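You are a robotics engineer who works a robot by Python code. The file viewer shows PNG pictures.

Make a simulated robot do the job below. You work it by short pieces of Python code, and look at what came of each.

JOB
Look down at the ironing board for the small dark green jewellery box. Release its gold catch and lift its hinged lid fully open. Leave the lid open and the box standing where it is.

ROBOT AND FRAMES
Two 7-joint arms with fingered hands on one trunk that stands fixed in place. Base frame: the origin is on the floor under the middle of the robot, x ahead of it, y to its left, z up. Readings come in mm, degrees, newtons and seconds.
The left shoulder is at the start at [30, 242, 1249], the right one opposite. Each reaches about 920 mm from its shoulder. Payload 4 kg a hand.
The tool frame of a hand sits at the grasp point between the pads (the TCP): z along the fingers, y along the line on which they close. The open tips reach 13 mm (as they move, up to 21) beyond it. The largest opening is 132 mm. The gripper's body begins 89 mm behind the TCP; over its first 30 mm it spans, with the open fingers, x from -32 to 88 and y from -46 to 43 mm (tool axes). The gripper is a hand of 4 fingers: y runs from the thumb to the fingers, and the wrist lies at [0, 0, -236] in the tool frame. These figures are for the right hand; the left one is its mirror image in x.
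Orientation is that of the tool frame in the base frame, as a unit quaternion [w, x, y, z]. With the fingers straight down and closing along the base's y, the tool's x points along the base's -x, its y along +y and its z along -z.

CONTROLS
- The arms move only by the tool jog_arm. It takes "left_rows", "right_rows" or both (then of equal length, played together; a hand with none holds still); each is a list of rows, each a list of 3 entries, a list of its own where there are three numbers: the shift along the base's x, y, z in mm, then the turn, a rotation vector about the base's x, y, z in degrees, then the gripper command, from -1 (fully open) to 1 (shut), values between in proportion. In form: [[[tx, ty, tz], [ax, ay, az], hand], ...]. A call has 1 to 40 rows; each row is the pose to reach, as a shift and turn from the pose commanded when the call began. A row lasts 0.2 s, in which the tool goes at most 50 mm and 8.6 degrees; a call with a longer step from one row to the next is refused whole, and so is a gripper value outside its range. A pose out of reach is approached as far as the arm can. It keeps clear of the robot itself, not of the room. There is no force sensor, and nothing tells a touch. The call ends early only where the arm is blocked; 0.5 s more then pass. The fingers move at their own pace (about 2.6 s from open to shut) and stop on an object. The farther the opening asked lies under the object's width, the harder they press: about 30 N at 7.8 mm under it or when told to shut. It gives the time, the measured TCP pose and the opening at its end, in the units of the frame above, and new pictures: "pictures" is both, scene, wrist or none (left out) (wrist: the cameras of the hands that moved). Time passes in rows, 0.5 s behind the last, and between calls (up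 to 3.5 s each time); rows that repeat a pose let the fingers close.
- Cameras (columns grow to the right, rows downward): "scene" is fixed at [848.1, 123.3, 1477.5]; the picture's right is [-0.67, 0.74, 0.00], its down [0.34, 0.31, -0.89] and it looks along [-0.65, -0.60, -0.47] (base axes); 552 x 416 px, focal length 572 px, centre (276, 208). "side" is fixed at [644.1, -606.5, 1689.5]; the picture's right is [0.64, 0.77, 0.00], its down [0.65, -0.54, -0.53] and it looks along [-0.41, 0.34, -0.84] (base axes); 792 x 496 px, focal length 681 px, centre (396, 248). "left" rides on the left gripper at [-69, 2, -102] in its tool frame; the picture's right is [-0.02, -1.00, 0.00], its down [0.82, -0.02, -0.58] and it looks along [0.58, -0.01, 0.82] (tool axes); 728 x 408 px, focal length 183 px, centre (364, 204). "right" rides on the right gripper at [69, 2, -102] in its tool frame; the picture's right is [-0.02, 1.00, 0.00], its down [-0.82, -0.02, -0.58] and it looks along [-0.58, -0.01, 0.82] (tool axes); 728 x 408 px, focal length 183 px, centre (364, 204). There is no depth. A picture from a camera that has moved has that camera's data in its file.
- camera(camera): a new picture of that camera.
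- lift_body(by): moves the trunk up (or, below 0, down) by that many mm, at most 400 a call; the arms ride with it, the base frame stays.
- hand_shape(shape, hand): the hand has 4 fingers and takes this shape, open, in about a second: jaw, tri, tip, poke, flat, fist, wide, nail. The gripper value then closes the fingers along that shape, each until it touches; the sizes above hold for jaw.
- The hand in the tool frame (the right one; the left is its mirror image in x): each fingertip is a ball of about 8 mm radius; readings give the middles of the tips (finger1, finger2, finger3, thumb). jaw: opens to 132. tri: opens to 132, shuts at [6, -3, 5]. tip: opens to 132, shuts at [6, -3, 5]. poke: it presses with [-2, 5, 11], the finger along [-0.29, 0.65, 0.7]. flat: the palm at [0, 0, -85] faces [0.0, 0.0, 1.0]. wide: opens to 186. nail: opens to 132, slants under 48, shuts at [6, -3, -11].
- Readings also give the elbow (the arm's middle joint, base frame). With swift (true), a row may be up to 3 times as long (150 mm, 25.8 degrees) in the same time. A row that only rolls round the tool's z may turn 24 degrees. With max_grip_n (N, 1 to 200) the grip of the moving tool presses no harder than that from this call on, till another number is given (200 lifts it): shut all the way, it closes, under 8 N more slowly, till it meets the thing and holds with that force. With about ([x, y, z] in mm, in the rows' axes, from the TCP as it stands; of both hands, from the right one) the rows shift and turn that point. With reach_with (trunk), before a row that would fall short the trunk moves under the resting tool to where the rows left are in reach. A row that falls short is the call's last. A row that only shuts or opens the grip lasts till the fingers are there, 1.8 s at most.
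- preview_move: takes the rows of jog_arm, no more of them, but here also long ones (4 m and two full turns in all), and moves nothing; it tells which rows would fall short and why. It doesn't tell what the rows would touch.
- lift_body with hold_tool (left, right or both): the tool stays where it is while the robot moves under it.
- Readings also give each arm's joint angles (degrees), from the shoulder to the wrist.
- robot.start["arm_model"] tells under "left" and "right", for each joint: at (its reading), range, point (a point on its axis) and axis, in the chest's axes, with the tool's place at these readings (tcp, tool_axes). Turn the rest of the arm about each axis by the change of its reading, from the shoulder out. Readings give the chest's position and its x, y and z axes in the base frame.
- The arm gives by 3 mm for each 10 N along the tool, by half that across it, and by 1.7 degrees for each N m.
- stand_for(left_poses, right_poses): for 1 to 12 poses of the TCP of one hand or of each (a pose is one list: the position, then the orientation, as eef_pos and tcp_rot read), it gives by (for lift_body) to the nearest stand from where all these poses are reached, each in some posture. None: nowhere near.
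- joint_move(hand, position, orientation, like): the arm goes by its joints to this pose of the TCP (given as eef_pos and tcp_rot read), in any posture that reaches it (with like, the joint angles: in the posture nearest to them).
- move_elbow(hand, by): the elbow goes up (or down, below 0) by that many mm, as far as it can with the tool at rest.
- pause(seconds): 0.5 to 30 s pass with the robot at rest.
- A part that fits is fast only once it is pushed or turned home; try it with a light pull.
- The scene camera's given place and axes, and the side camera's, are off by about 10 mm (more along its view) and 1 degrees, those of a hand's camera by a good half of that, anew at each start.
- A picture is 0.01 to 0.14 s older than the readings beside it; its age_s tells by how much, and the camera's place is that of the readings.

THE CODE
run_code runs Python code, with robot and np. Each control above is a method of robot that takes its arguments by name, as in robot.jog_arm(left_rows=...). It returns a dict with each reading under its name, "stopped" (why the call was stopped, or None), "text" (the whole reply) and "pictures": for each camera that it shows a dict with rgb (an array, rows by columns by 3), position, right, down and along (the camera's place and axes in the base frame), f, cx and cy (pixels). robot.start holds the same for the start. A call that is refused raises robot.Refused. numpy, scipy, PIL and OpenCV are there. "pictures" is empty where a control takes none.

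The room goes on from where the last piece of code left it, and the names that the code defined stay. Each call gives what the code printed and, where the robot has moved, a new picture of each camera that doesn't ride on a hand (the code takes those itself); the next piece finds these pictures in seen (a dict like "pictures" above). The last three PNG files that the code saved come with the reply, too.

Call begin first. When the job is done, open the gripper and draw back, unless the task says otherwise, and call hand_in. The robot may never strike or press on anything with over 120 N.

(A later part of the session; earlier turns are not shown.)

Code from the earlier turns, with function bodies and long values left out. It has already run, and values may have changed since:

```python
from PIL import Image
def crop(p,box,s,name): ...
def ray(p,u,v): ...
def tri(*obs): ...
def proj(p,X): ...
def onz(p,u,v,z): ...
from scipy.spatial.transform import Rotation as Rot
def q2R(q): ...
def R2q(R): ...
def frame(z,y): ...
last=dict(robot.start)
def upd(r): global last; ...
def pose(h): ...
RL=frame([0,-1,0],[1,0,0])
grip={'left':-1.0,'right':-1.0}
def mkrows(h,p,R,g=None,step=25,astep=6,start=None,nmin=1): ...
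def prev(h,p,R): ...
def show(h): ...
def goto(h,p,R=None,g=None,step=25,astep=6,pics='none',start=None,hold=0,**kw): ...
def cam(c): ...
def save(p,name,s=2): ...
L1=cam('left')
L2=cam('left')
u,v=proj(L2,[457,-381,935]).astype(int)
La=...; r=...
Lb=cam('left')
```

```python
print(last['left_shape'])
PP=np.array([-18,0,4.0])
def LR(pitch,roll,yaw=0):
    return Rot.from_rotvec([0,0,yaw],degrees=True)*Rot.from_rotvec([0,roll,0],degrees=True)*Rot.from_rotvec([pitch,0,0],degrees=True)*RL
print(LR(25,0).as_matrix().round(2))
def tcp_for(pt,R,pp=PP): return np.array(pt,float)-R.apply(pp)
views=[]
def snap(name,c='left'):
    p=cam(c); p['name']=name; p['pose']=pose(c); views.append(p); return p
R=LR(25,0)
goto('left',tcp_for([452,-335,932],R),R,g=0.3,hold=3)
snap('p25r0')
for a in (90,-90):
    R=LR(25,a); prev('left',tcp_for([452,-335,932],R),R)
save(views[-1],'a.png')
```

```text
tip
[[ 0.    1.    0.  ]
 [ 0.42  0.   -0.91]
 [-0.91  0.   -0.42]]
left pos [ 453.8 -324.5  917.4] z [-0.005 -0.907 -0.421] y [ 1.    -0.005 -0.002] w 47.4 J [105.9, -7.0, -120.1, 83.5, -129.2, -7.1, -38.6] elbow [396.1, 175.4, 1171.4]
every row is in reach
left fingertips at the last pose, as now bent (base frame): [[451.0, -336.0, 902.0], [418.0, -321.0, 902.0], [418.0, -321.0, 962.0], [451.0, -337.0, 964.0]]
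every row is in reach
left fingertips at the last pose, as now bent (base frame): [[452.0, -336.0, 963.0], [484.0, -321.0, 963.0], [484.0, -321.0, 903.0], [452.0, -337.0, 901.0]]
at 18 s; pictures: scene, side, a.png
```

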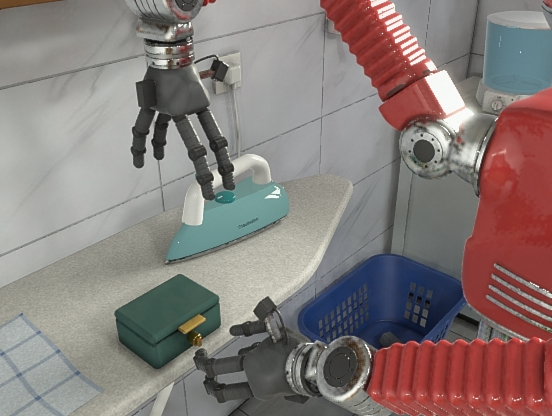

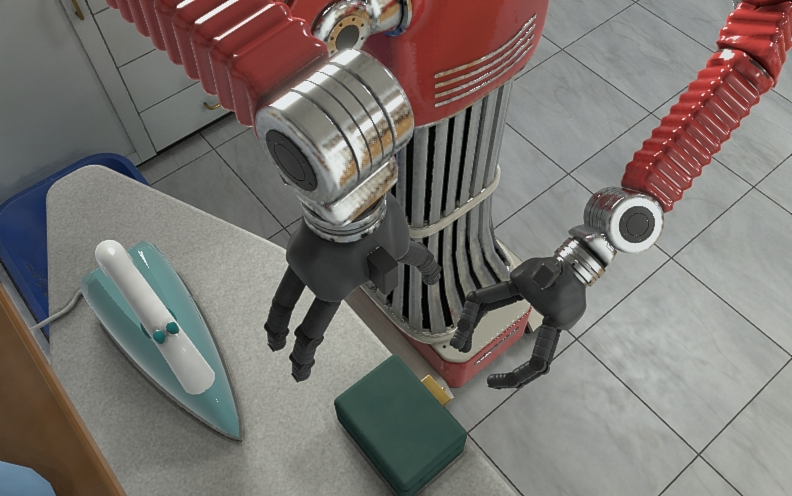

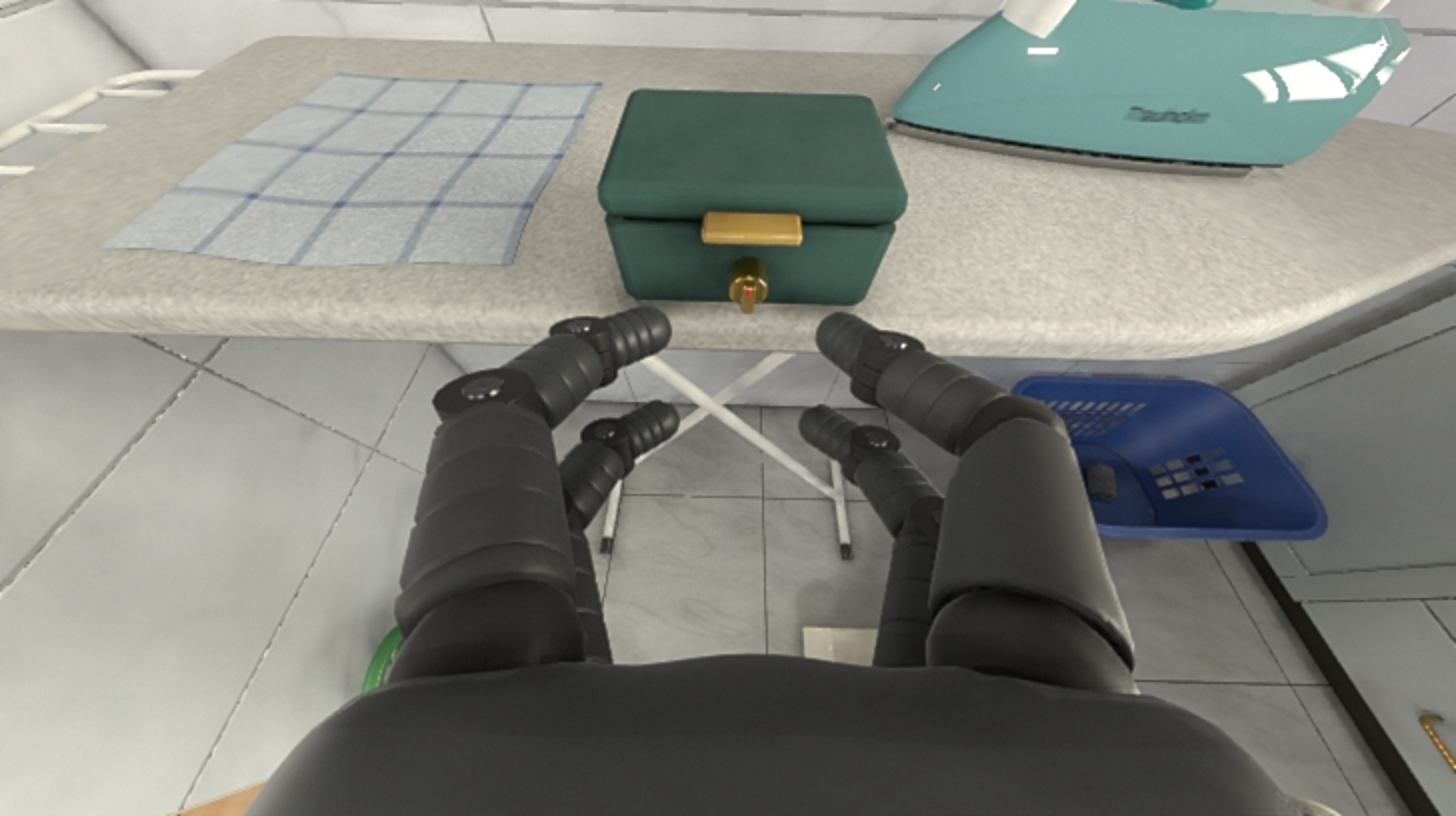

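```python
cmd={'left':pose('left'),'right':pose('right')}
def path(h,poses,g=None,hold=0,**kw):
    """poses: list of (p,R), one per row, relative to tracked command"""
    p0,R0=cmd[h]
    if g is not None: grip[h]=g
    rows=[[(np.array(p)-p0).tolist(),(R*R0.inv()).as_rotvec(degrees=True).tolist(),float(grip[h])] for p,R in poses]
    rows+=[rows[-1]]*hold
    r=upd(robot.jog_arm(**{h+'_rows':rows},**kw))
    cmd[h]=(np.array(poses[-1][0],float),poses[-1][1])
    if r['stopped']:
        print('STOPPED',r['stopped'],r['text']); cmd[h]=pose(h)
    p,R=pose(h)
    print(h,'pos',p,'err',(p-cmd[h][0]).round(1),'rerr',(R*cmd[h][1].inv()).as_rotvec(degrees=True).round(1),'w',last[h+'_gripper_width'],'J',last[h+'_joint angles'])
    return r
def line(h,p,R=None,step=25,astep=6,start=None):
    p0,R0=start or cmd[h]
    R=R0 if R is None else R
    dp=np.array(p,float)-p0; rv=(R*R0.inv()).as_rotvec()
    n=int(max(1,np.ceil(np.linalg.norm(dp)/step),np.ceil(np.degrees(np.linalg.norm(rv))/astep)))
    return [(p0+dp*i/n,Rot.from_rotvec(rv*i/n)*R0) for i in range(1,n+1)]
def go(h,p,R=None,g=None,step=25,astep=6,hold=0,**kw):
    return path(h,line(h,p,R,step,astep),g,hold,**kw)
def roll(pt,pitch,a0,a1,da=6,yaw=0,**kw):
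    n=int(max(1,np.ceil(abs(a1-a0)/da)))
    return path('left',[(tcp_for(pt,LR(pitch,a,yaw)),LR(pitch,a,yaw)) for a in np.linspace(a0,a1,n+1)[1:]],**kw)
pt=[452,-335,932]
roll(pt,25,0,45); snap('r45')
roll(pt,25,45,90); snap('r90')
roll(pt,25,90,0); 
roll(pt,25,0,-45); snap('r-45')
roll(pt,25,-45,-90); snap('r-90')
ims=[]
for v in views[1:]:
    u,w=proj(v,[452,-400,940]).astype(int)
    ims.append(np.asarray(crop(v,(u-100,w-90,u+100,w+90),4,'t.png')))
Image.fromarray(np.vstack([np.hstack(ims[:2]),np.hstack(ims[2:])])).save('a.png')
import os; os.remove('t.png')
```

```text
left pos [ 440.5 -324.5  921.4] err [-1.2 -0.7 -0.3] rerr [ 0.1 -0.2 -0.1] w 47.4 J [105.9, -13.3, -130.9, 68.1, -135.5, -39.3, 14.4]
left pos [ 437.5 -324.9  932.2] err [ 0.1 -1.1  0.2] rerr [ 0.   0.1 -0.2] w 47.4 J [94.4, -14.7, -129.1, 54.5, -134.4, -58.5, 51.9]
left pos [ 452.4 -324.4  917.1] err [ 0.4 -0.6 -0.3] rerr [ 0.1 -0.2 -0.1] w 47.4 J [104.7, -5.9, -117.9, 84.4, -141.9, -4.8, -27.8]
left pos [ 462.9 -323.5  922.3] err [0.6 0.3 0.6] rerr [ 0.1 -0.4  0.4] w 47.4 J [77.0, 0.9, -92.1, 94.3, -161.5, 27.7, -82.3]
left pos [ 464.7 -324.   931.9] err [-1.9 -0.2 -0.1] rerr [-0.  -0.2 -0. ] w 47.4 J [36.7, -6.5, -60.8, 93.2, -163.4, 22.5, -172.0]
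at 29 s; pictures: scene, side, a.png
```

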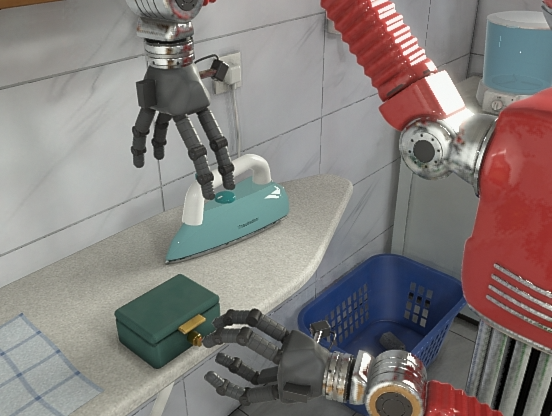

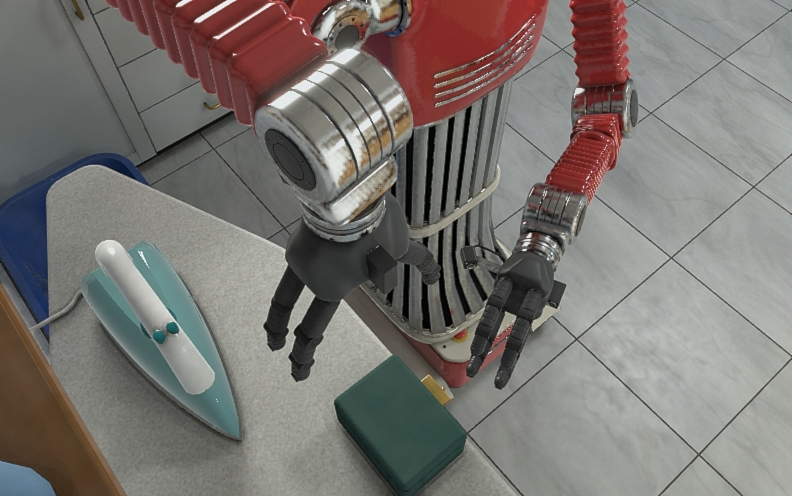

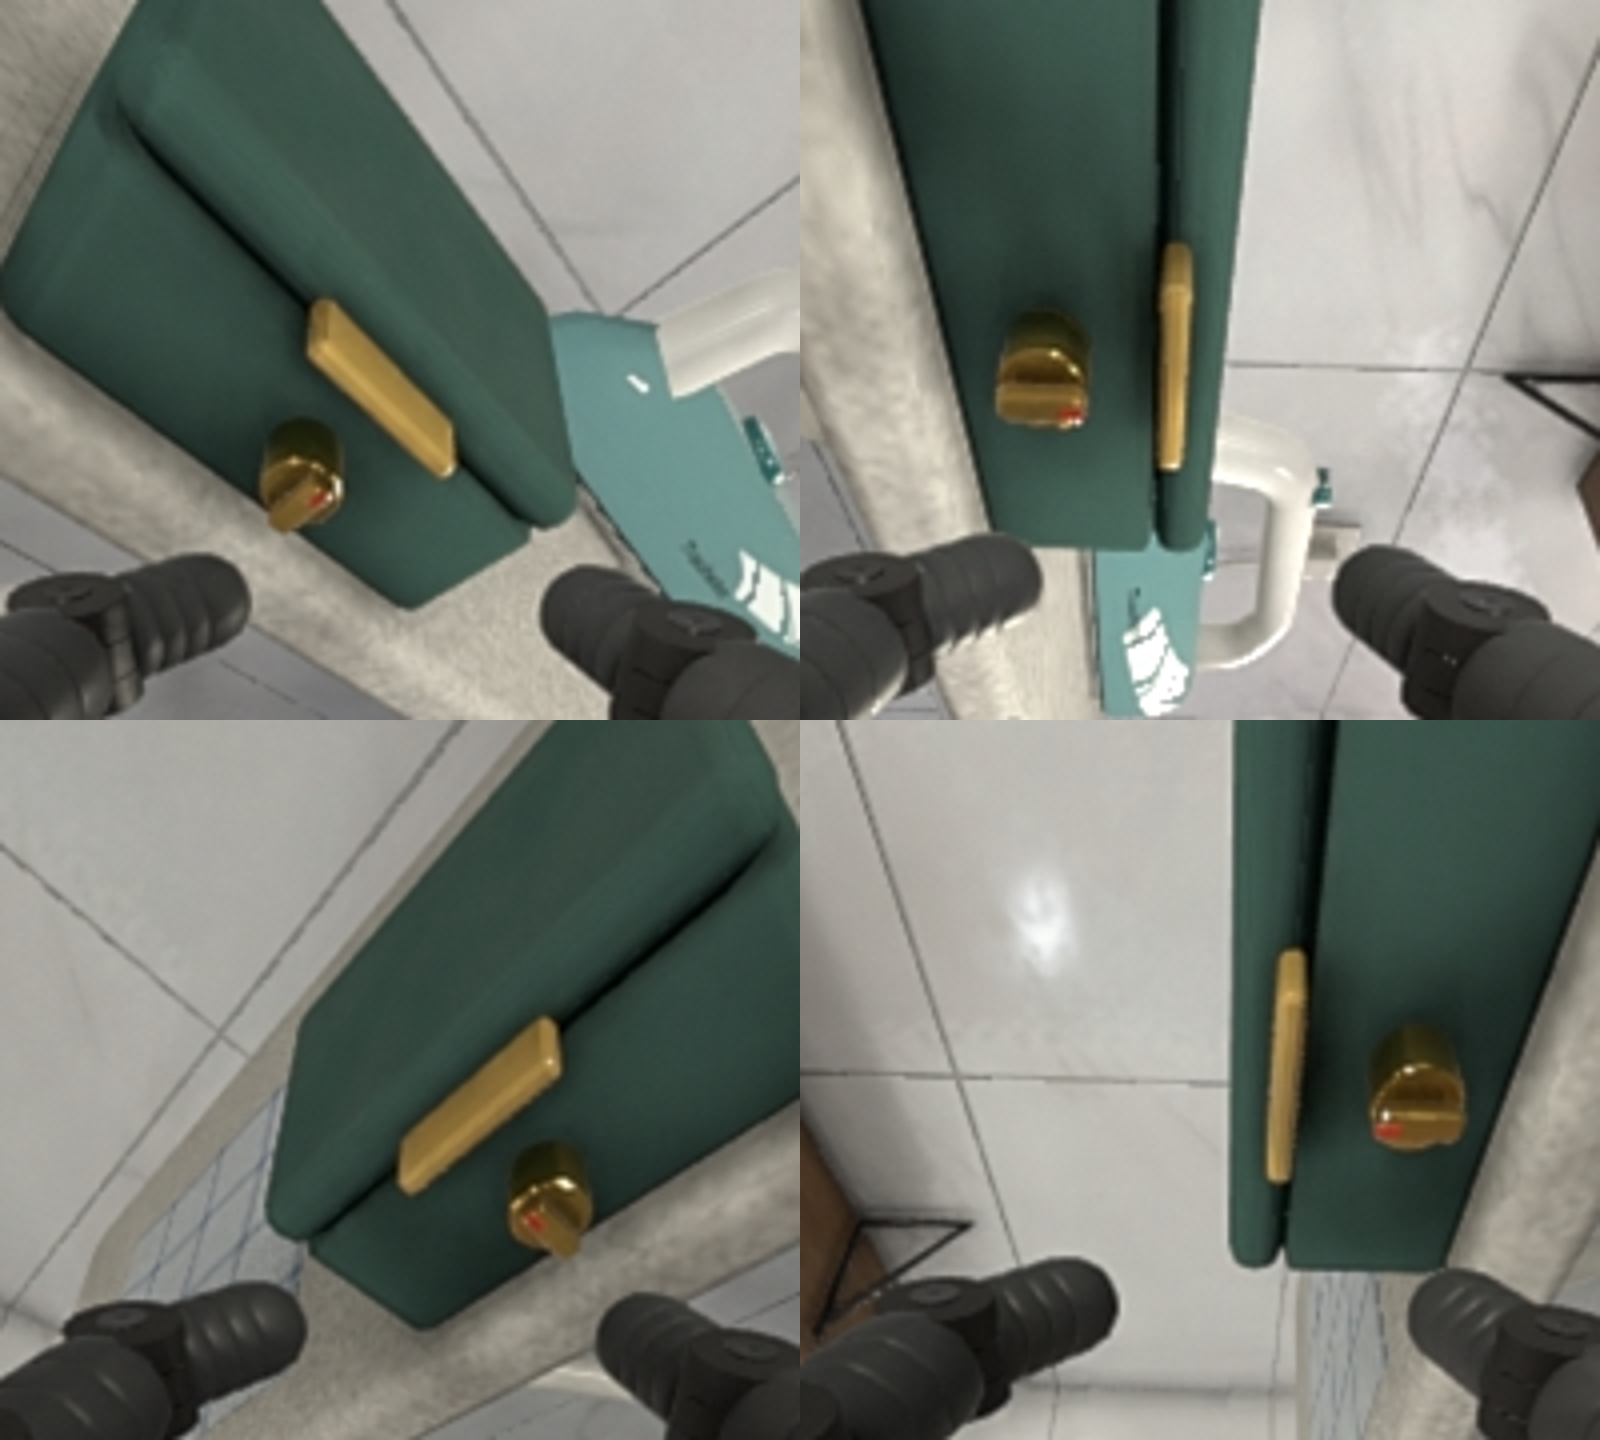

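```python
roll(pt,25,-90,0)
def redpix(p,guess,rad=25):
    a=np.asarray(p['rgb']).astype(float); u,v=np.round(guess).astype(int)
    s=a[v-rad:v+rad,u-rad:u+rad]; m=(s[...,0]-s[...,1])/(s[...,0]+s[...,1]+20)-0.5*(s[...,1]-s[...,2])/(s[...,1]+s[...,2]+20)*0.5
    j,i=np.unravel_index(m.argmax(),m.shape)
    w=np.clip(m-0.6*m.max(),0,None); yy,xx=np.mgrid[:2*rad,:2*rad]; w*=((yy-j)**2+(xx-i)**2<25)
    return np.array([u-rad+(w*xx).sum()/w.sum()+.5,v-rad+(w*yy).sum()/w.sum()+.5]),m.max()
allv={'L1':L1,'L2':L2,'La':La}; allv.update({v['name']:v for v in views})
for k,v in allv.items():
    print(k,redpix(v,proj(v,[448,-383,920])),proj(v,[452,-400,940]).astype(int),v['position'])
print(tri(*[(v,*redpix(v,proj(v,[448,-383,920]))[0]) for v in allv.values()]))
```

```text
left pos [ 450.7 -324.5  918.4] err [-1.3 -0.7  1. ] rerr [ 0.1 -0.   0.3] w 47.4 J [47.6, -12.8, -49.3, 84.5, -122.3, 61.2, -119.7]
L1 (array([373.89849025, 161.88465902]), np.float64(0.21464646464646464)) [368 134] [ 457.4 -168.4 1000.5]
L2 (array([377.0176651 , 171.79858241]), np.float64(0.2994618473895582)) [370 134] [ 459.8 -233.1  982.4]
La (array([373.90577137, 175.30818263]), np.float64(0.2781746031746032)) [368 140] [ 458.2 -218.1  992.4]
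p25r0 (array([374.51073807, 146.80946462]), np.float64(0.3217300345643078)) [368 101] [ 456.6 -261.5 1023.2]
r45 (array([352.47419708, 139.99560488]), np.float64(0.28248587570621464)) [373 105] [ 518.7 -262.5  995.4]
r90 (array([342.55041532, 123.41245298]), np.float64(0.33290598290598294)) [375 110] [ 543.1 -261.5  929.9]
r-45 (array([392.88655054, 138.77364898]), np.float64(0.34752321981424145)) [359 103] [ 388.2 -261.   998.1]
r-90 (array([403.4041086 , 121.93467054]), np.float64(0.36554748941318815)) [356 109] [ 361.3 -260.3  934.3]
(array([ 446.6, -384.4,  910.2]), [2.8, 1.9, 1.0, 1.0, 3.0, 4.9, 3.6, 6.9])
at 33 s; pictures: scene, side
```

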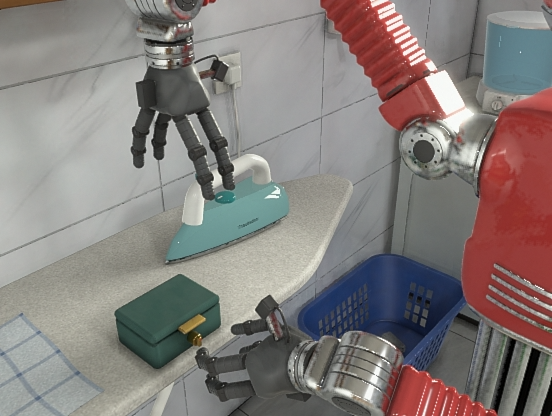

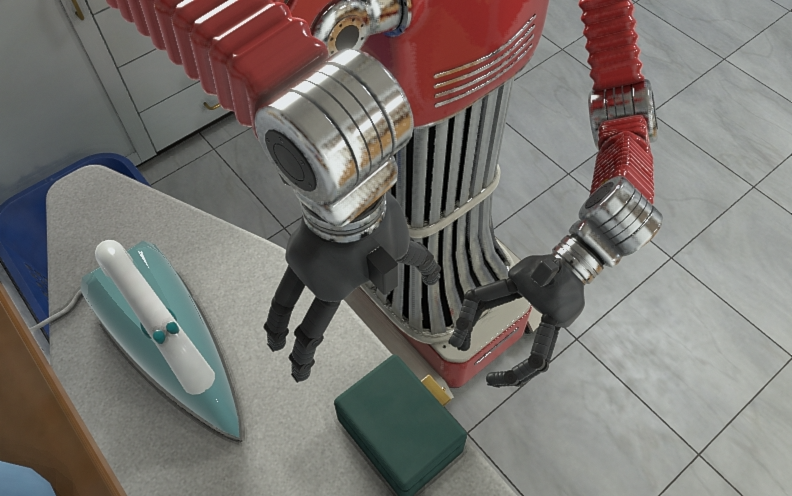

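```python
from scipy.optimize import least_squares
org={'r45':(273,15,0,0),'r90':(275,20,800,0),'r-45':(259,13,0,720),'r-90':(256,19,800,720)}
def c4(k,x,y): o=org[k]; return (k,o[0]+(x-o[2])/4,o[1]+(y-o[3])/4)
def c2(k,x,y): return (k,x/2,y/2)
obs={'red':[(k,*redpix(v,proj(v,[448,-383,915]))[0]) for k,v in allv.items()],
'finb':[c4('r45',281,526),c4('r90',1000,412),c4('r-45',572,1250),c4('r-90',1463,1134),c2('p25r0',747.5,311),c2('L2',752,369)],
'tabF+':[c4('r45',313,350),c4('r90',1177,290),c4('r-45',405,1187),c4('r-90',1279,1176),c2('p25r0',703,240),c2('L2',712,292)],
'tabF-':[c4('r45',450,470),c4('r90',1171,465),c4('r-45',556,1072),c4('r-90',1292,995),c2('p25r0',801,242),c2('L2',801,294)],
'tabR+':[c4('r45',322,304),c4('r90',1178,247),c2('p25r0',706,215)],
'tabR-':[c4('r-45',548,1022),c4('r-90',1293,953),c2('p25r0',799,217)],
'ironbtn':[c4('r90',1323,487),c2('L1',975,126),c2('L2',1027,95),c2('La',1008,114)],
'cl1':[c2('p25r0',513,264),c2('La',541,351),c2('L1',576,329)],
'cl2':[c2('p25r0',105,247),c2('La',182,337),c2('L2',143,329),c2('L1',278,318)],
'cl3':[c2('p25r0',602,83),c2('L1',643,255)],
}
names=list(obs)
def corr(p,c):
    M=np.column_stack([p['right'],p['down'],p['along']])
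    M2=M@Rot.from_rotvec(c[3:],degrees=True).as_matrix()
    q=dict(p); q['position']=np.array(p['position'])+M@c[:3]; q['right'],q['down'],q['along']=M2.T
    return q
v0=allv['p25r0']
tipobs=[([-18,31.7,4.5],(646,328)),([-18,-31.7,4.5],(840,336)),([18,31.7,4.5],(659,420)),([18,-31.7,4.5],(820,424)),
 ([-18,74,5],(515,328)),([-18,-74,5],(972,343)),([18,74,5],(543,421)),([18,-74,5],(935,431))]
keys=list(allv)
def res(x):
    c=x[:6]; X=x[6:6+3*len(names)].reshape(-1,3); dv=x[6+3*len(names):].reshape(-1,6)
    out=[c[:3]/5,c[3:]/0.7,(dv[:,:3]/0.7).ravel(),(dv[:,3:]/0.2).ravel()]
    cv={k:corr(allv[k],c+dv[i]) for i,k in enumerate(keys)}
    for n,Xi in zip(names,X):
        for k,u,v in obs[n]: out.append((proj(cv[k],Xi)-[u,v])/(0.5 if n=='red' else 1.0))
    q=corr(v0,c); p,R=v0['pose']
    for t,uv in tipobs: out.append((proj(q,p+R.apply(t))-np.array(uv)/2)/1.5)
    return np.concatenate(out)
x0=np.concatenate([np.zeros(6)]+[tri(*[(allv[k],u,v) for k,u,v in obs[n]])[0] for n in names]+[np.zeros(6*len(keys))])
s=least_squares(res,x0)
CL=s.x[:6]; print(CL.round(2),np.sqrt(np.mean(s.fun**2)))
for n,X in zip(names,s.x[6:6+3*len(names)].reshape(-1,3)): print(n,X.round(1))
print(s.fun[-16:].round(1))
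```

```text
[-2.14  3.09 -1.85 -0.51 -0.75 -0.68] 0.4626139033307564
red [ 450.6 -378.9  909.2]
finb [ 450.4 -380.1  896.1]
tabF+ [ 469.7 -387.8  928.5]
tabF- [ 431.4 -387.6  928.9]
tabR+ [ 469.4 -401.9  928.9]
tabR- [ 431.5 -402.   929.2]
ironbtn [ 247.5 -587.7 1017.7]
cl1 [ 581.1 -427.1  880. ]
cl2 [ 820.7 -434.2  877.4]
cl3 [ 578.9 -667.9  877.4]
[-0.1  1.3  0.9  0.8 -1.1  0.2  1.   0.6  0.1 -0.3  0.5 -0.3  0.6 -1.7
 -0.4 -0.8]
at 33 s; pictures: none, as the robot has not moved
```

```python
cv={k:corr(v,CL) for k,v in allv.items()}
def onx(p,u,v,x):
    o,d=ray(p,u,v);return (o+d*(x-o[0])/d[0]).round(1)
def yz(*ob):
    A=[];b=[]
    for p,u,v in ob:
        o,d=ray(p,u,v); n=np.array([d[2],-d[1]]); n/=np.linalg.norm(n); A.append(n); b.append(n@o[1:])
    return np.linalg.lstsq(np.array(A),np.array(b),rcond=None)[0].round(1)
print('board lower edge',yz((cv['L2'],365,423/2),(cv['p25r0'],365,349/2),(cv['L1'],365,389/2)))
print('box bottom front',yz((cv['L2'],365,372/2),(cv['p25r0'],365,302/2),(cv['L1'],365,347/2)))
print('lid rear top',yz((cv['L2'],375,226/2),(cv['p25r0'],375,92/2),(cv['L1'],375,235/2)))
R0c=cam('right'); R0c['pose']=pose('right')
from PIL import ImageDraw
def overlay(p,pts,box,s,name,lines=()):
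    im=crop(p,box,s,name); d=ImageDraw.Draw(im)
    f=lambda X:tuple((proj(p,X)-box[:2])*s)
    for X in pts:
        u,v=f(X); d.ellipse([u-3,v-3,u+3,v+3],outline='red')
    for l in lines: d.line([f(X) for X in l],fill='yellow')
    im.save(name)
def rect(x0,x1,y0,y1,z): return [[x0,y0,z],[x1,y0,z],[x1,y1,z],[x0,y1,z],[x0,y0,z]]
ls=[rect(390.5,510.5,-488,-402,878),rect(390.5,510.5,-488,-402,938),[[350,-385,878],[550,-385,878]]]
overlay(cv['p25r0'],[[450.5,-379.5,904],[450.5,-387,904]],(270,30,480,190),6,'a.png',ls)
save(R0c,'b.png')
print(R0c['position'])
```

```text
board lower edge [-394.3  851.6]
box bottom front [-401.3  881.9]
lid rear top [-490.5  938.9]
[ 327.7 -454.4 1238.2]
at 33 s; pictures: a.png, b.png
```

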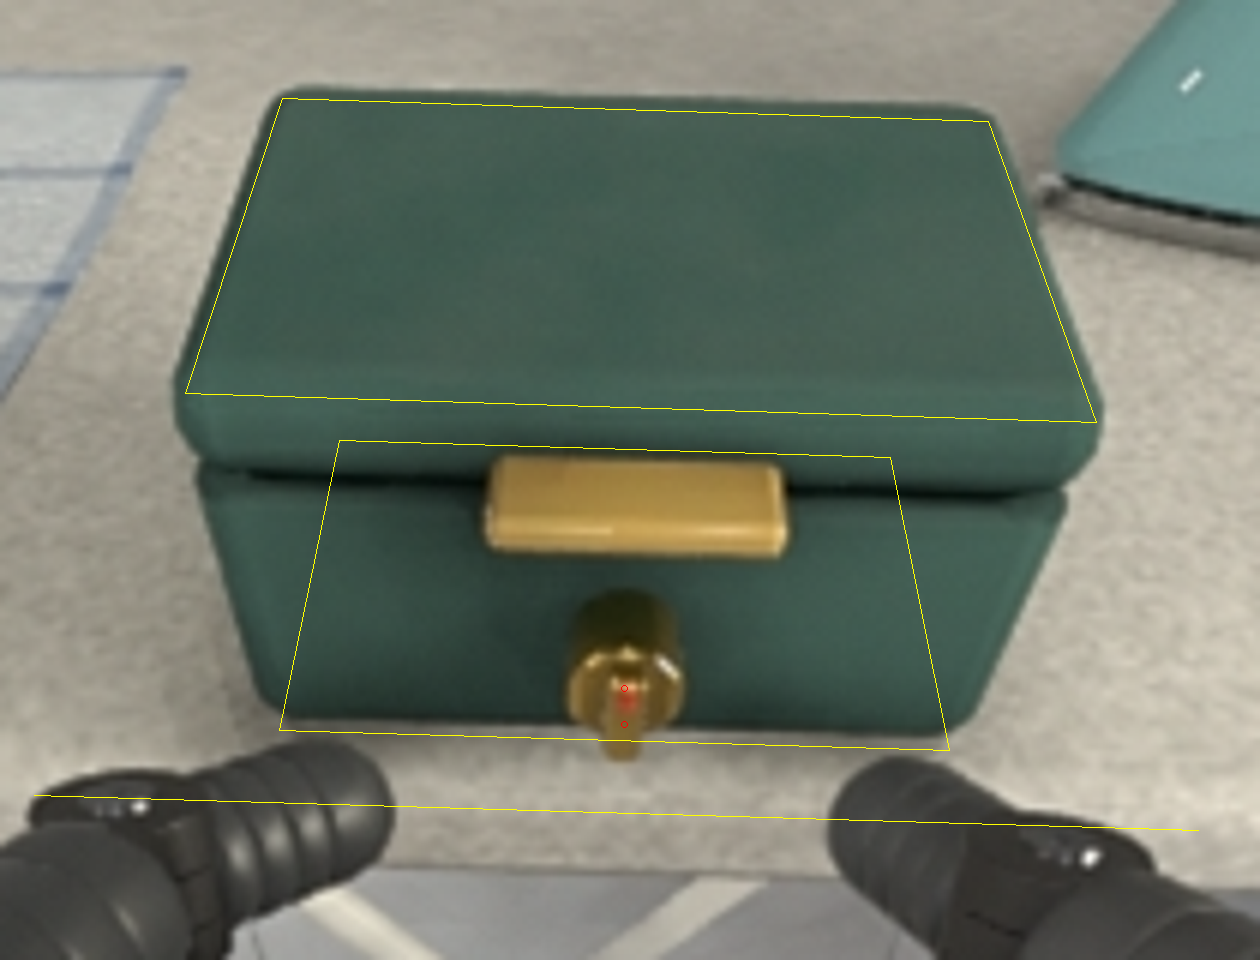

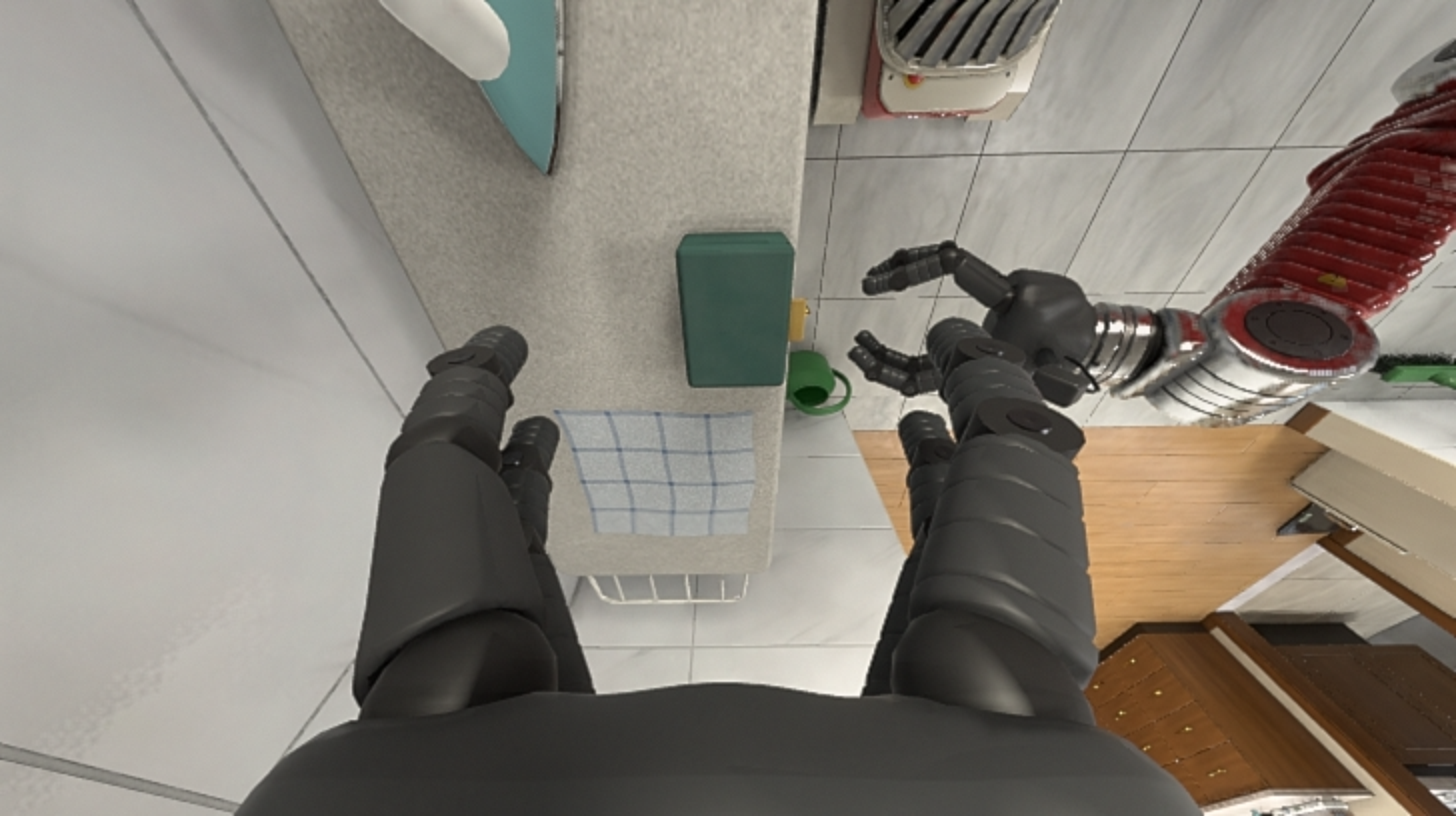

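```python
def toolpt(p,pose_,u,v,x):
    o,d=ray(p,u,v); P0,R=pose_; o=R.inv().apply(o-P0); d=R.inv().apply(d); return (o+d*(x-o[0])/d[0]).round(1)
po=(np.array([454.1,-319.9,923.1]),RL)
q=cv['La']
# use camera nominal mount for pose
Pq=np.array(allv['La']['position'])-RL.apply([-69,2,-102]); po=(Pq,RL)
for n,uv,x in [('tipL',(700,332),-18),('dipL',(635,326),-28),('pipL',(533,381),-29),('tipR',(793,337),-18),('dipR',(845,341),-28),('tipL2',(702,423),18),('dipL2',(648,429),8),('dipR2',(831,433),8),('dipLc',(640,355),-18),('dipRc',(838,370),-18),('pipLc',(550,420),-18)]:
    print(n,toolpt(q,po,uv[0]/2,uv[1]/2,x))
for k in ('r90','r-90'):
    print(k)
    if k=='r90': pts=[('root',1047,309,459),('disc',1043,347,459),('finbase',1043,383,453),('finout',1043,402,453),('finout far',1043,425,448)]
    else: pts=[('root',1417,1028,442),('disc',1417,1068,442),('finbase',1417,1103,448),('finout',1417,1121,448),('finout far',1417,1145,453)]
    for n,x,y,X in pts: print(n,onx(cv[k],*c4(k,x,y)[1:],X))
print('dia', onx(cv['r90'],*c4('r90',997,390)[1:],450.5),onx(cv['r90'],*c4('r90',1091,385)[1:],450.5),onx(cv['r-90'],*c4('r-90',1371,1105)[1:],450.5),onx(cv['r-90'],*c4('r-90',1467,1110)[1:],450.5))
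```

```text
tipL [-18.   13.4   5.4]
dipL [-28.   28.8 -14.7]
pipL [-29.   41.9 -44.8]
tipR [-18.  -16.5   4. ]
dipR [-28.  -25.4 -19.4]
tipL2 [18.  13.1  3.6]
dipL2 [  8.   29.2 -13.2]
dipR2 [  8.  -30.4 -12.1]
dipLc [-18.   29.2 -11.8]
dipRc [-18.  -26.3 -16.5]
pipLc [-18.   42.1 -43. ]
r90
root [ 459.  -397.4  904.4]
disc [ 459.  -385.6  904.8]
finbase [ 453.  -383.7  904.3]
finout [ 453.  -378.2  904.9]
finout far [ 448.  -378.1  904.3]
r-90
root [ 442.  -396.4  904.1]
disc [ 442.  -384.   905.3]
finbase [ 448.  -382.7  904. ]
finout [ 448.  -377.5  904.5]
finout far [ 453.  -377.4  903.3]
dia [ 450.5 -384.6  895. ] [ 450.5 -387.1  913.1] [ 450.5 -385.3  912. ] [ 450.5 -384.7  893.7]
at 33 s; pictures: none, as the robot has not moved
```

```python
def fingerpts(yt):
    out=[]
    for x in (-18,18):
        for s_ in (1,-1):
            a=np.array([x,s_*yt,4.5]);b=np.array([x,s_*(yt+13.5),-14]);c=np.array([x,s_*(yt+27),-44])
            for t in np.linspace(0,1,6): out.append((a+(b-a)*t,8+2.0*t))
            for t in np.linspace(0,1,6): out.append((b+(c-b)*t,10.5))
    return np.array([o[0] for o in out]),np.array([o[1] for o in out])
def dbox(X,lo,hi): return np.linalg.norm(np.maximum(0,np.maximum(np.array(lo)-X,X-np.array(hi))),axis=1)
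def clear(pt,R,yt,pp=PP):
    F,r=fingerpts(yt); X=tcp_for(pt,R,pp)+R.apply(F)
    return [round(float((dbox(X,*b)-r).min()),1) for b in [([430.5,-402,926.5],[470.5,-386.5,931]),([0,-700,850],[900,-387,878]),([388,-492,878],[513,-401,941])]]
for pitch in (15,20,25,30):
    print('pitch',pitch,[(a,clear([450.5,-388.5,903.5],LR(pitch,a),17)) for a in (0,15,30,45,60,90)])
print('fin')
for pitch in (10,20):
    print('pitch',pitch,[(a,clear([450.5,-378,903.5],LR(pitch,a),10.5)) for a in (0,15,30,45,60,90)])
```

```text
pitch 15 [(0, [13.1, -0.7, 4.0]), (15, [7.3, -0.7, 4.0]), (30, [2.3, -0.7, 4.0]), (45, [-1.3, -0.7, 4.0]), (60, [-3.4, -0.7, 4.0]), (90, [-4.9, -2.8, 4.0])]
pitch 20 [(0, [12.4, 2.3, 4.0]), (15, [6.4, 2.3, 4.0]), (30, [1.6, 2.3, 4.0]), (45, [-1.7, 2.3, 4.0]), (60, [-3.7, 0.0, 4.0]), (90, [-4.9, -2.9, 4.0])]
pitch 25 [(0, [11.5, 5.3, 4.0]), (15, [5.5, 5.3, 4.0]), (30, [0.9, 5.3, 4.0]), (45, [-2.2, 3.8, 4.0]), (60, [-4.0, 0.1, 4.0]), (90, [-5.0, -3.1, 4.0])]
pitch 30 [(0, [10.6, 8.1, 4.1]), (15, [4.6, 8.1, 4.1]), (30, [0.1, 8.1, 4.1]), (45, [-2.6, 4.1, 4.1]), (60, [-4.4, 0.2, 4.1]), (90, [-5.0, -3.4, 4.1])]
fin
pitch 10 [(0, [16.4, 6.8, 14.5]), (15, [13.9, 6.8, 14.5]), (30, [11.3, 6.8, 14.5]), (45, [9.3, 6.8, 14.5]), (60, [7.8, 6.8, 14.5]), (90, [6.8, 8.9, 14.5])]
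pitch 20 [(0, [16.3, 12.8, 14.5]), (15, [13.4, 12.8, 14.5]), (30, [10.9, 12.8, 14.5]), (45, [8.9, 11.9, 14.5]), (60, [7.5, 10.4, 14.5]), (90, [6.7, 8.8, 14.5])]
at 33 s; pictures: none, as the robot has not moved
```

```python
r=upd(robot.hand_shape(shape='jaw',hand='left')); cmd['left']=(cmd['left'][0],cmd['left'][1])
for g in (0.5,0.75):
    r=upd(robot.jog_arm(left_rows=[[[0,0,0],[0,0,0],g]])); grip['left']=g
    print(g,r['left_gripper_width'],r['left_fingertips'])
Lj=cam('left'); save(Lj,'a.png'); show('left'); print(cmd['left'][0])
```

```text
0.5 32.7 [[-18.0, 23.4, 5.1], [17.6, 24.0, 5.1], [18.6, -23.7, 5.0], [-18.5, -25.0, 4.4]]
0.75 17.9 [[-17.8, 15.8, 5.5], [18.0, 15.4, 4.7], [18.1, -14.1, 4.1], [-17.8, -16.1, 5.6]]
left pos [ 450.7 -324.5  918.3] z [ 0.004 -0.905 -0.425] y [1.    0.004 0.001] w 17.9 J [47.6, -12.8, -49.3, 84.5, -122.4, 61.2, -119.8] elbow [287.8, 141.1, 885.8]
[ 452.         -323.76764014  917.37693288]
at 37 s; pictures: scene, side, a.png
```

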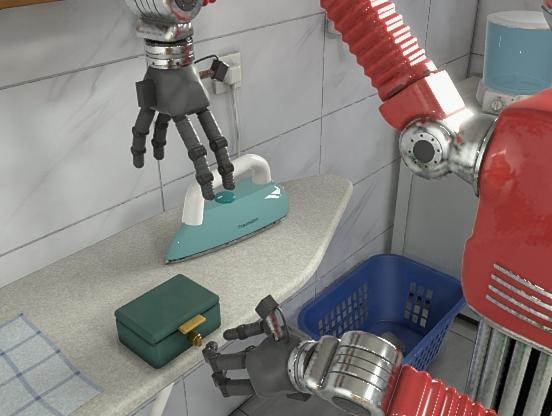

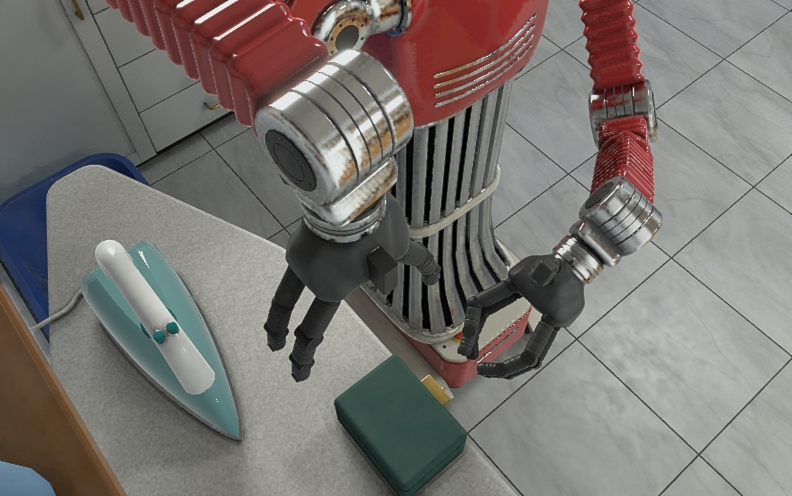

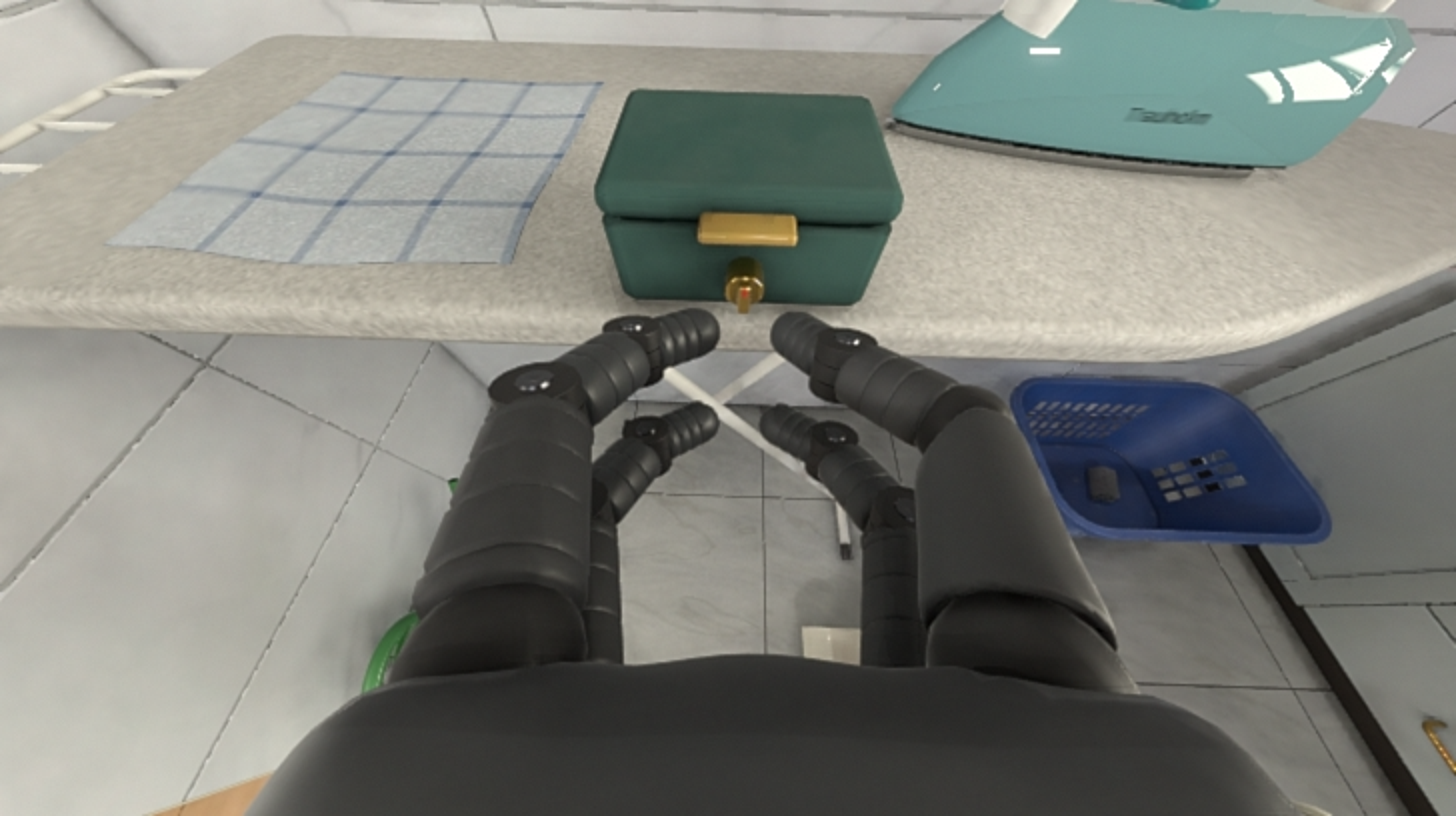

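```python
r=upd(robot.move_elbow(hand='left',by=110)); show('left')
K=np.array([450.5,-388.5,903.5]); PIT=25
R=LR(PIT,0)
go('left',tcp_for(K+[0,22,0],R),R,g=0.55,step=10,hold=3)
def look(name='a.png',ctr=None,half=(70,55),s=7,marks=()):
    p=cam('left'); p['pose']=pose('left'); q=corr(p,CL)
    u,v=proj(q,K if ctr is None else ctr).astype(int)
    overlay(q,list(marks),(u-half[0],v-half[1],u+half[0],v+half[1]),s,name)
    return q
q=look(marks=[[450.5,-378,903.5],[450.5,-378.5,909]])
print(last['left_fingertips'])
print(redpix(q,proj(q,[450.5,-379,909])),proj(q,[450.6,-378.9,909.2]))
```

```text
left pos [ 450.5 -324.2  917.9] z [ 0.002 -0.905 -0.425] y [1.    0.    0.003] w 17.5 J [72.3, -0.8, -79.5, 84.3, -100.6, 33.8, -105.9] elbow [374.1, 209.1, 991.2]
left pos [ 449.1 -356.   889.3] err [-1.4 -0.7  0.4] rerr [ 0.2 -0.1 -0.1] w 28.3 J [70.0, -6.1, -80.8, 76.7, -99.8, 31.8, -110.3]
[[-18.2, 22.8, 4.8], [17.6, 21.7, 4.9], [17.3, -22.1, 5.0], [-18.6, -22.0, 4.9]]
(array([370.71131165, 147.62118981]), np.float64(0.3557692307692308)) [368.98399898 147.34613415]
at 41 s; pictures: scene, side, a.png
```

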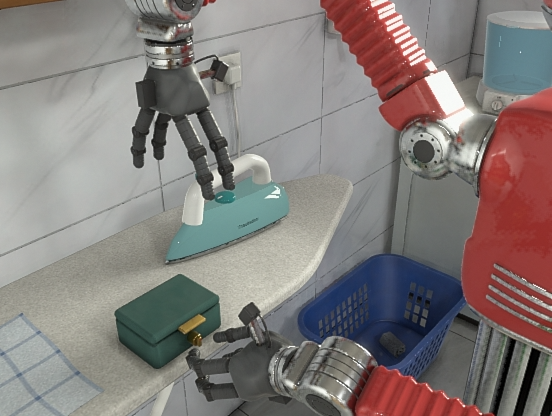

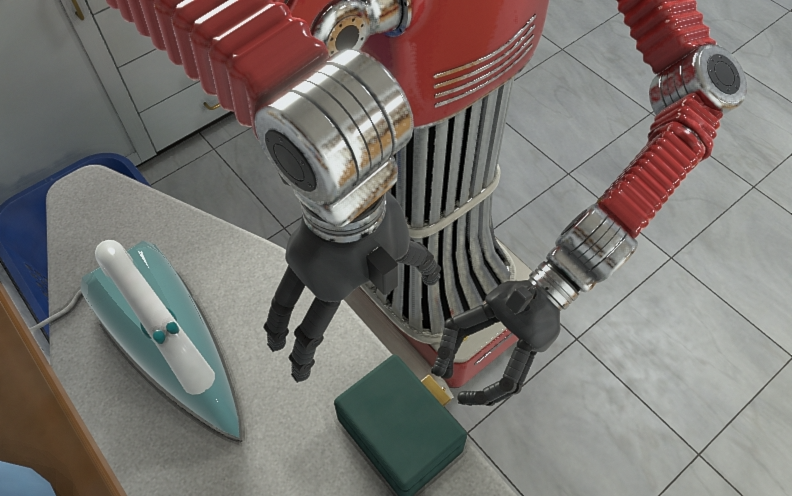

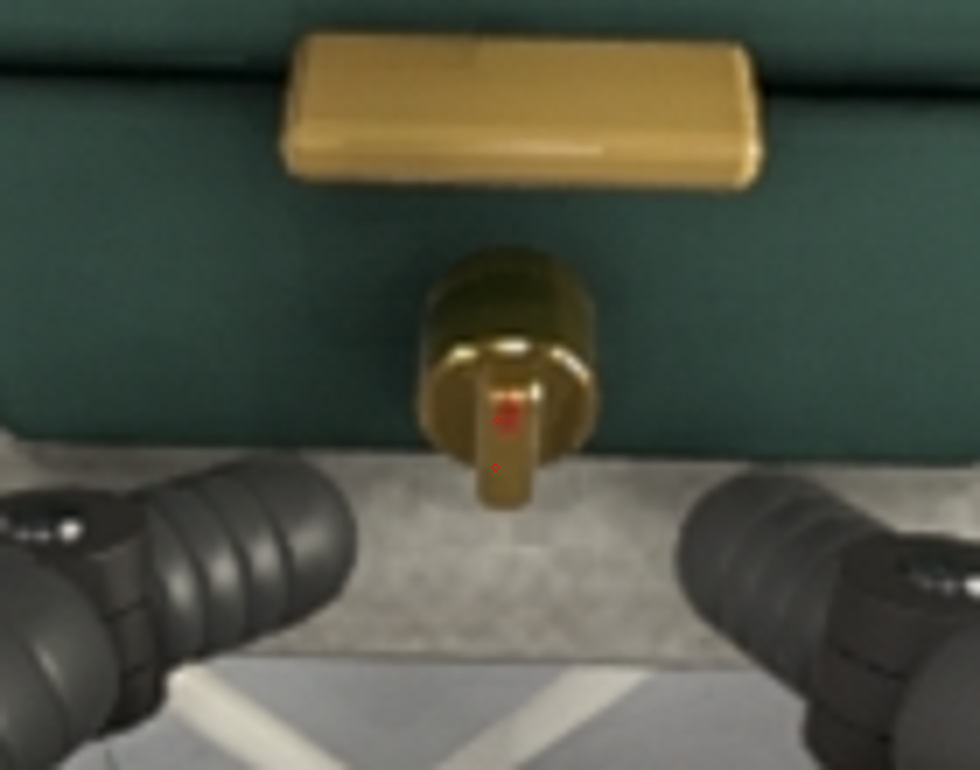

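```python
K=np.array([451.2,-388.0,903.3])
go('left',tcp_for(K,R),R,step=5,hold=2)
q=look(marks=[[450.5,-378,903.5],[450.5,-378.5,909]])
print(redpix(q,proj(q,[450.5,-379,909])),proj(q,[450.6,-378.9,909.2]))
rr=cam('right'); u,v=proj(rr,K).astype(int); crop(rr,(u-40,v-40,u+40,v+40),10,'b.png')
```

```text
left pos [ 450.2 -377.3  888.8] err [-1.  -0.5  0.1] rerr [ 0.2 -0.1 -0.1] w 28.3 J [70.1, -10.0, -80.6, 71.8, -98.4, 31.6, -112.6]
(array([373.10675647, 172.99910783]), np.float64(0.4064299888679154)) [372.66184523 173.3908452 ]
at 42 s; pictures: scene, side, a.png, b.png
```

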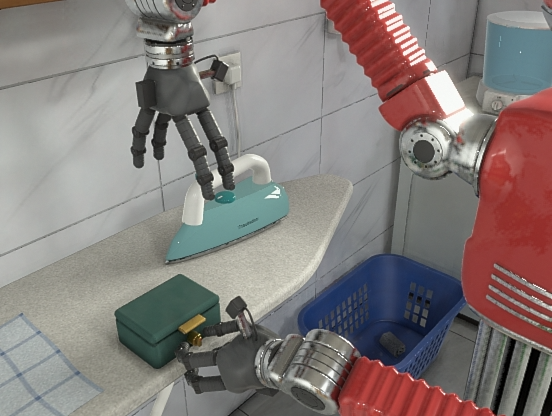

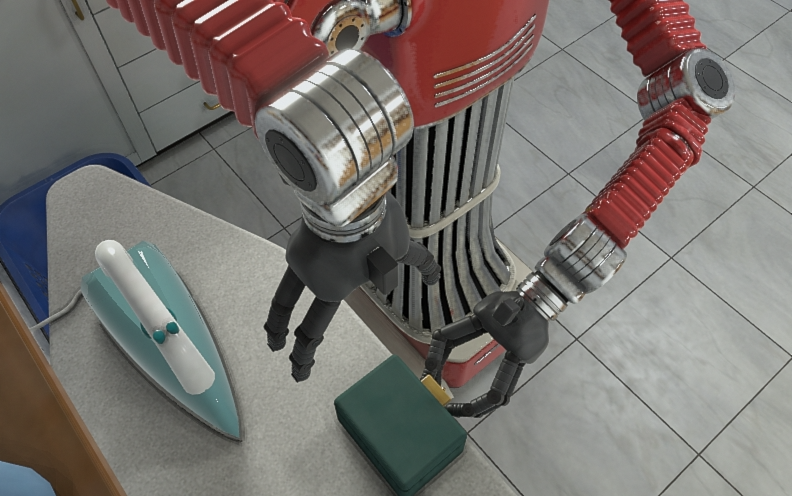

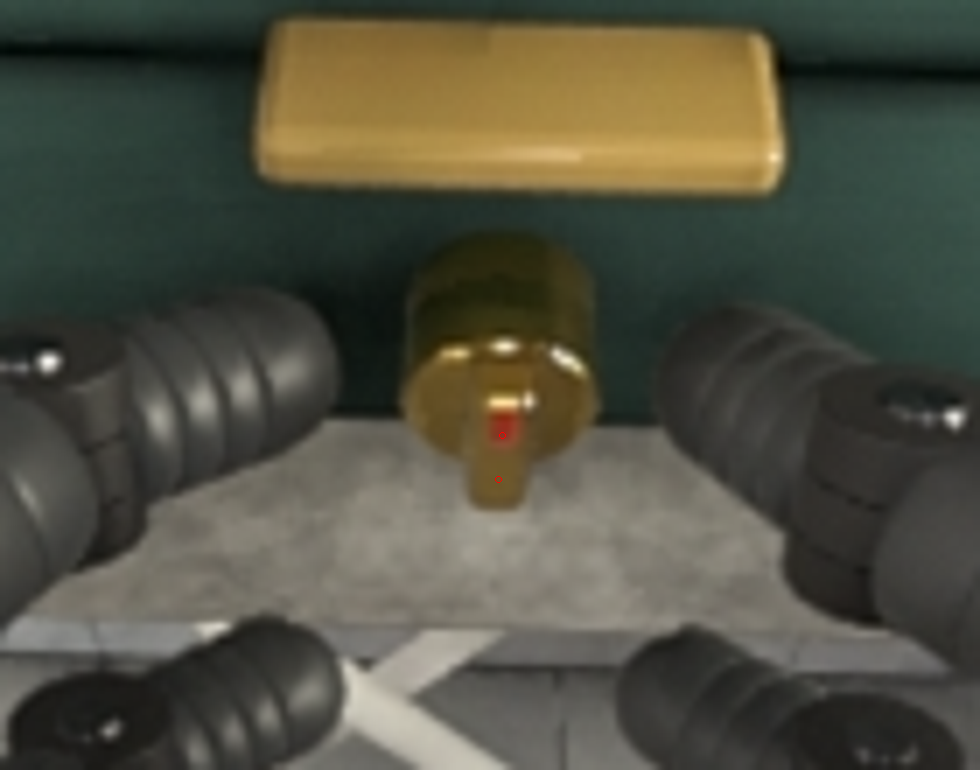

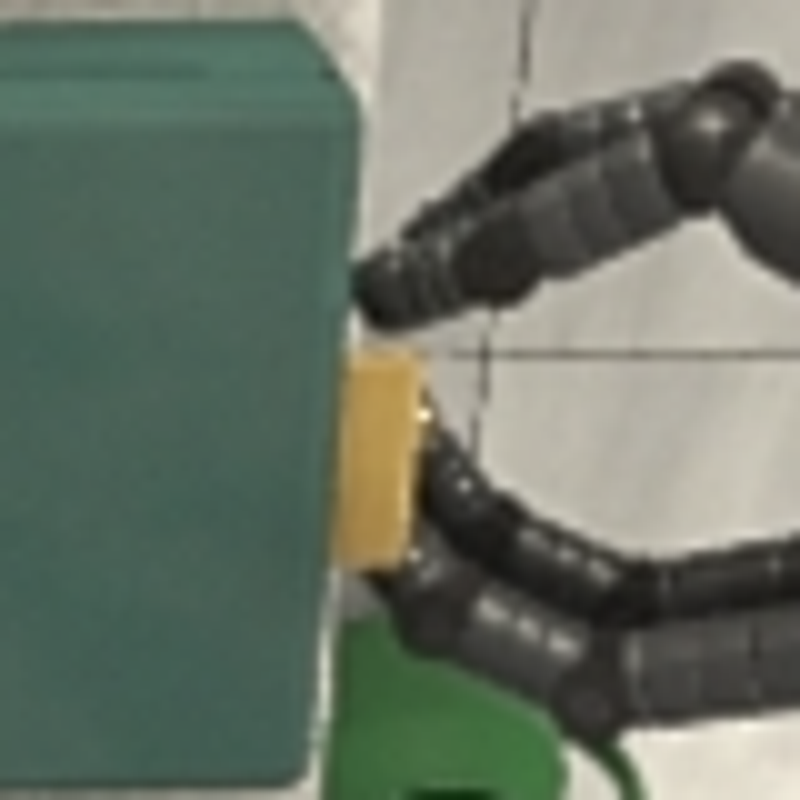

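```python
r=path('left',[cmd['left']],g=1.0,hold=5,max_grip_n=10)
print(last['left_fingertips'])
q=look(marks=[[450.5,-378,903.5],[450.5,-378.5,909]])
print(redpix(q,proj(q,[450.5,-379,909])),proj(q,[450.6,-378.9,909.2]))
```

```text
left pos [ 450.6 -377.5  888.5] err [-0.6 -0.7 -0.2] rerr [ 0.2 -0.1  0.1] w 10.3 J [70.1, -10.0, -80.6, 71.7, -98.4, 31.6, -112.6]
[[-19.1, 12.2, 5.0], [18.1, 6.9, 3.4], [17.4, -5.5, 4.2], [-18.2, -14.6, 5.5]]
(array([373.68799331, 172.83801985]), np.float64(0.3690763745111571)) [373.45678962 173.38025127]
at 44 s; pictures: scene, side, a.png
```

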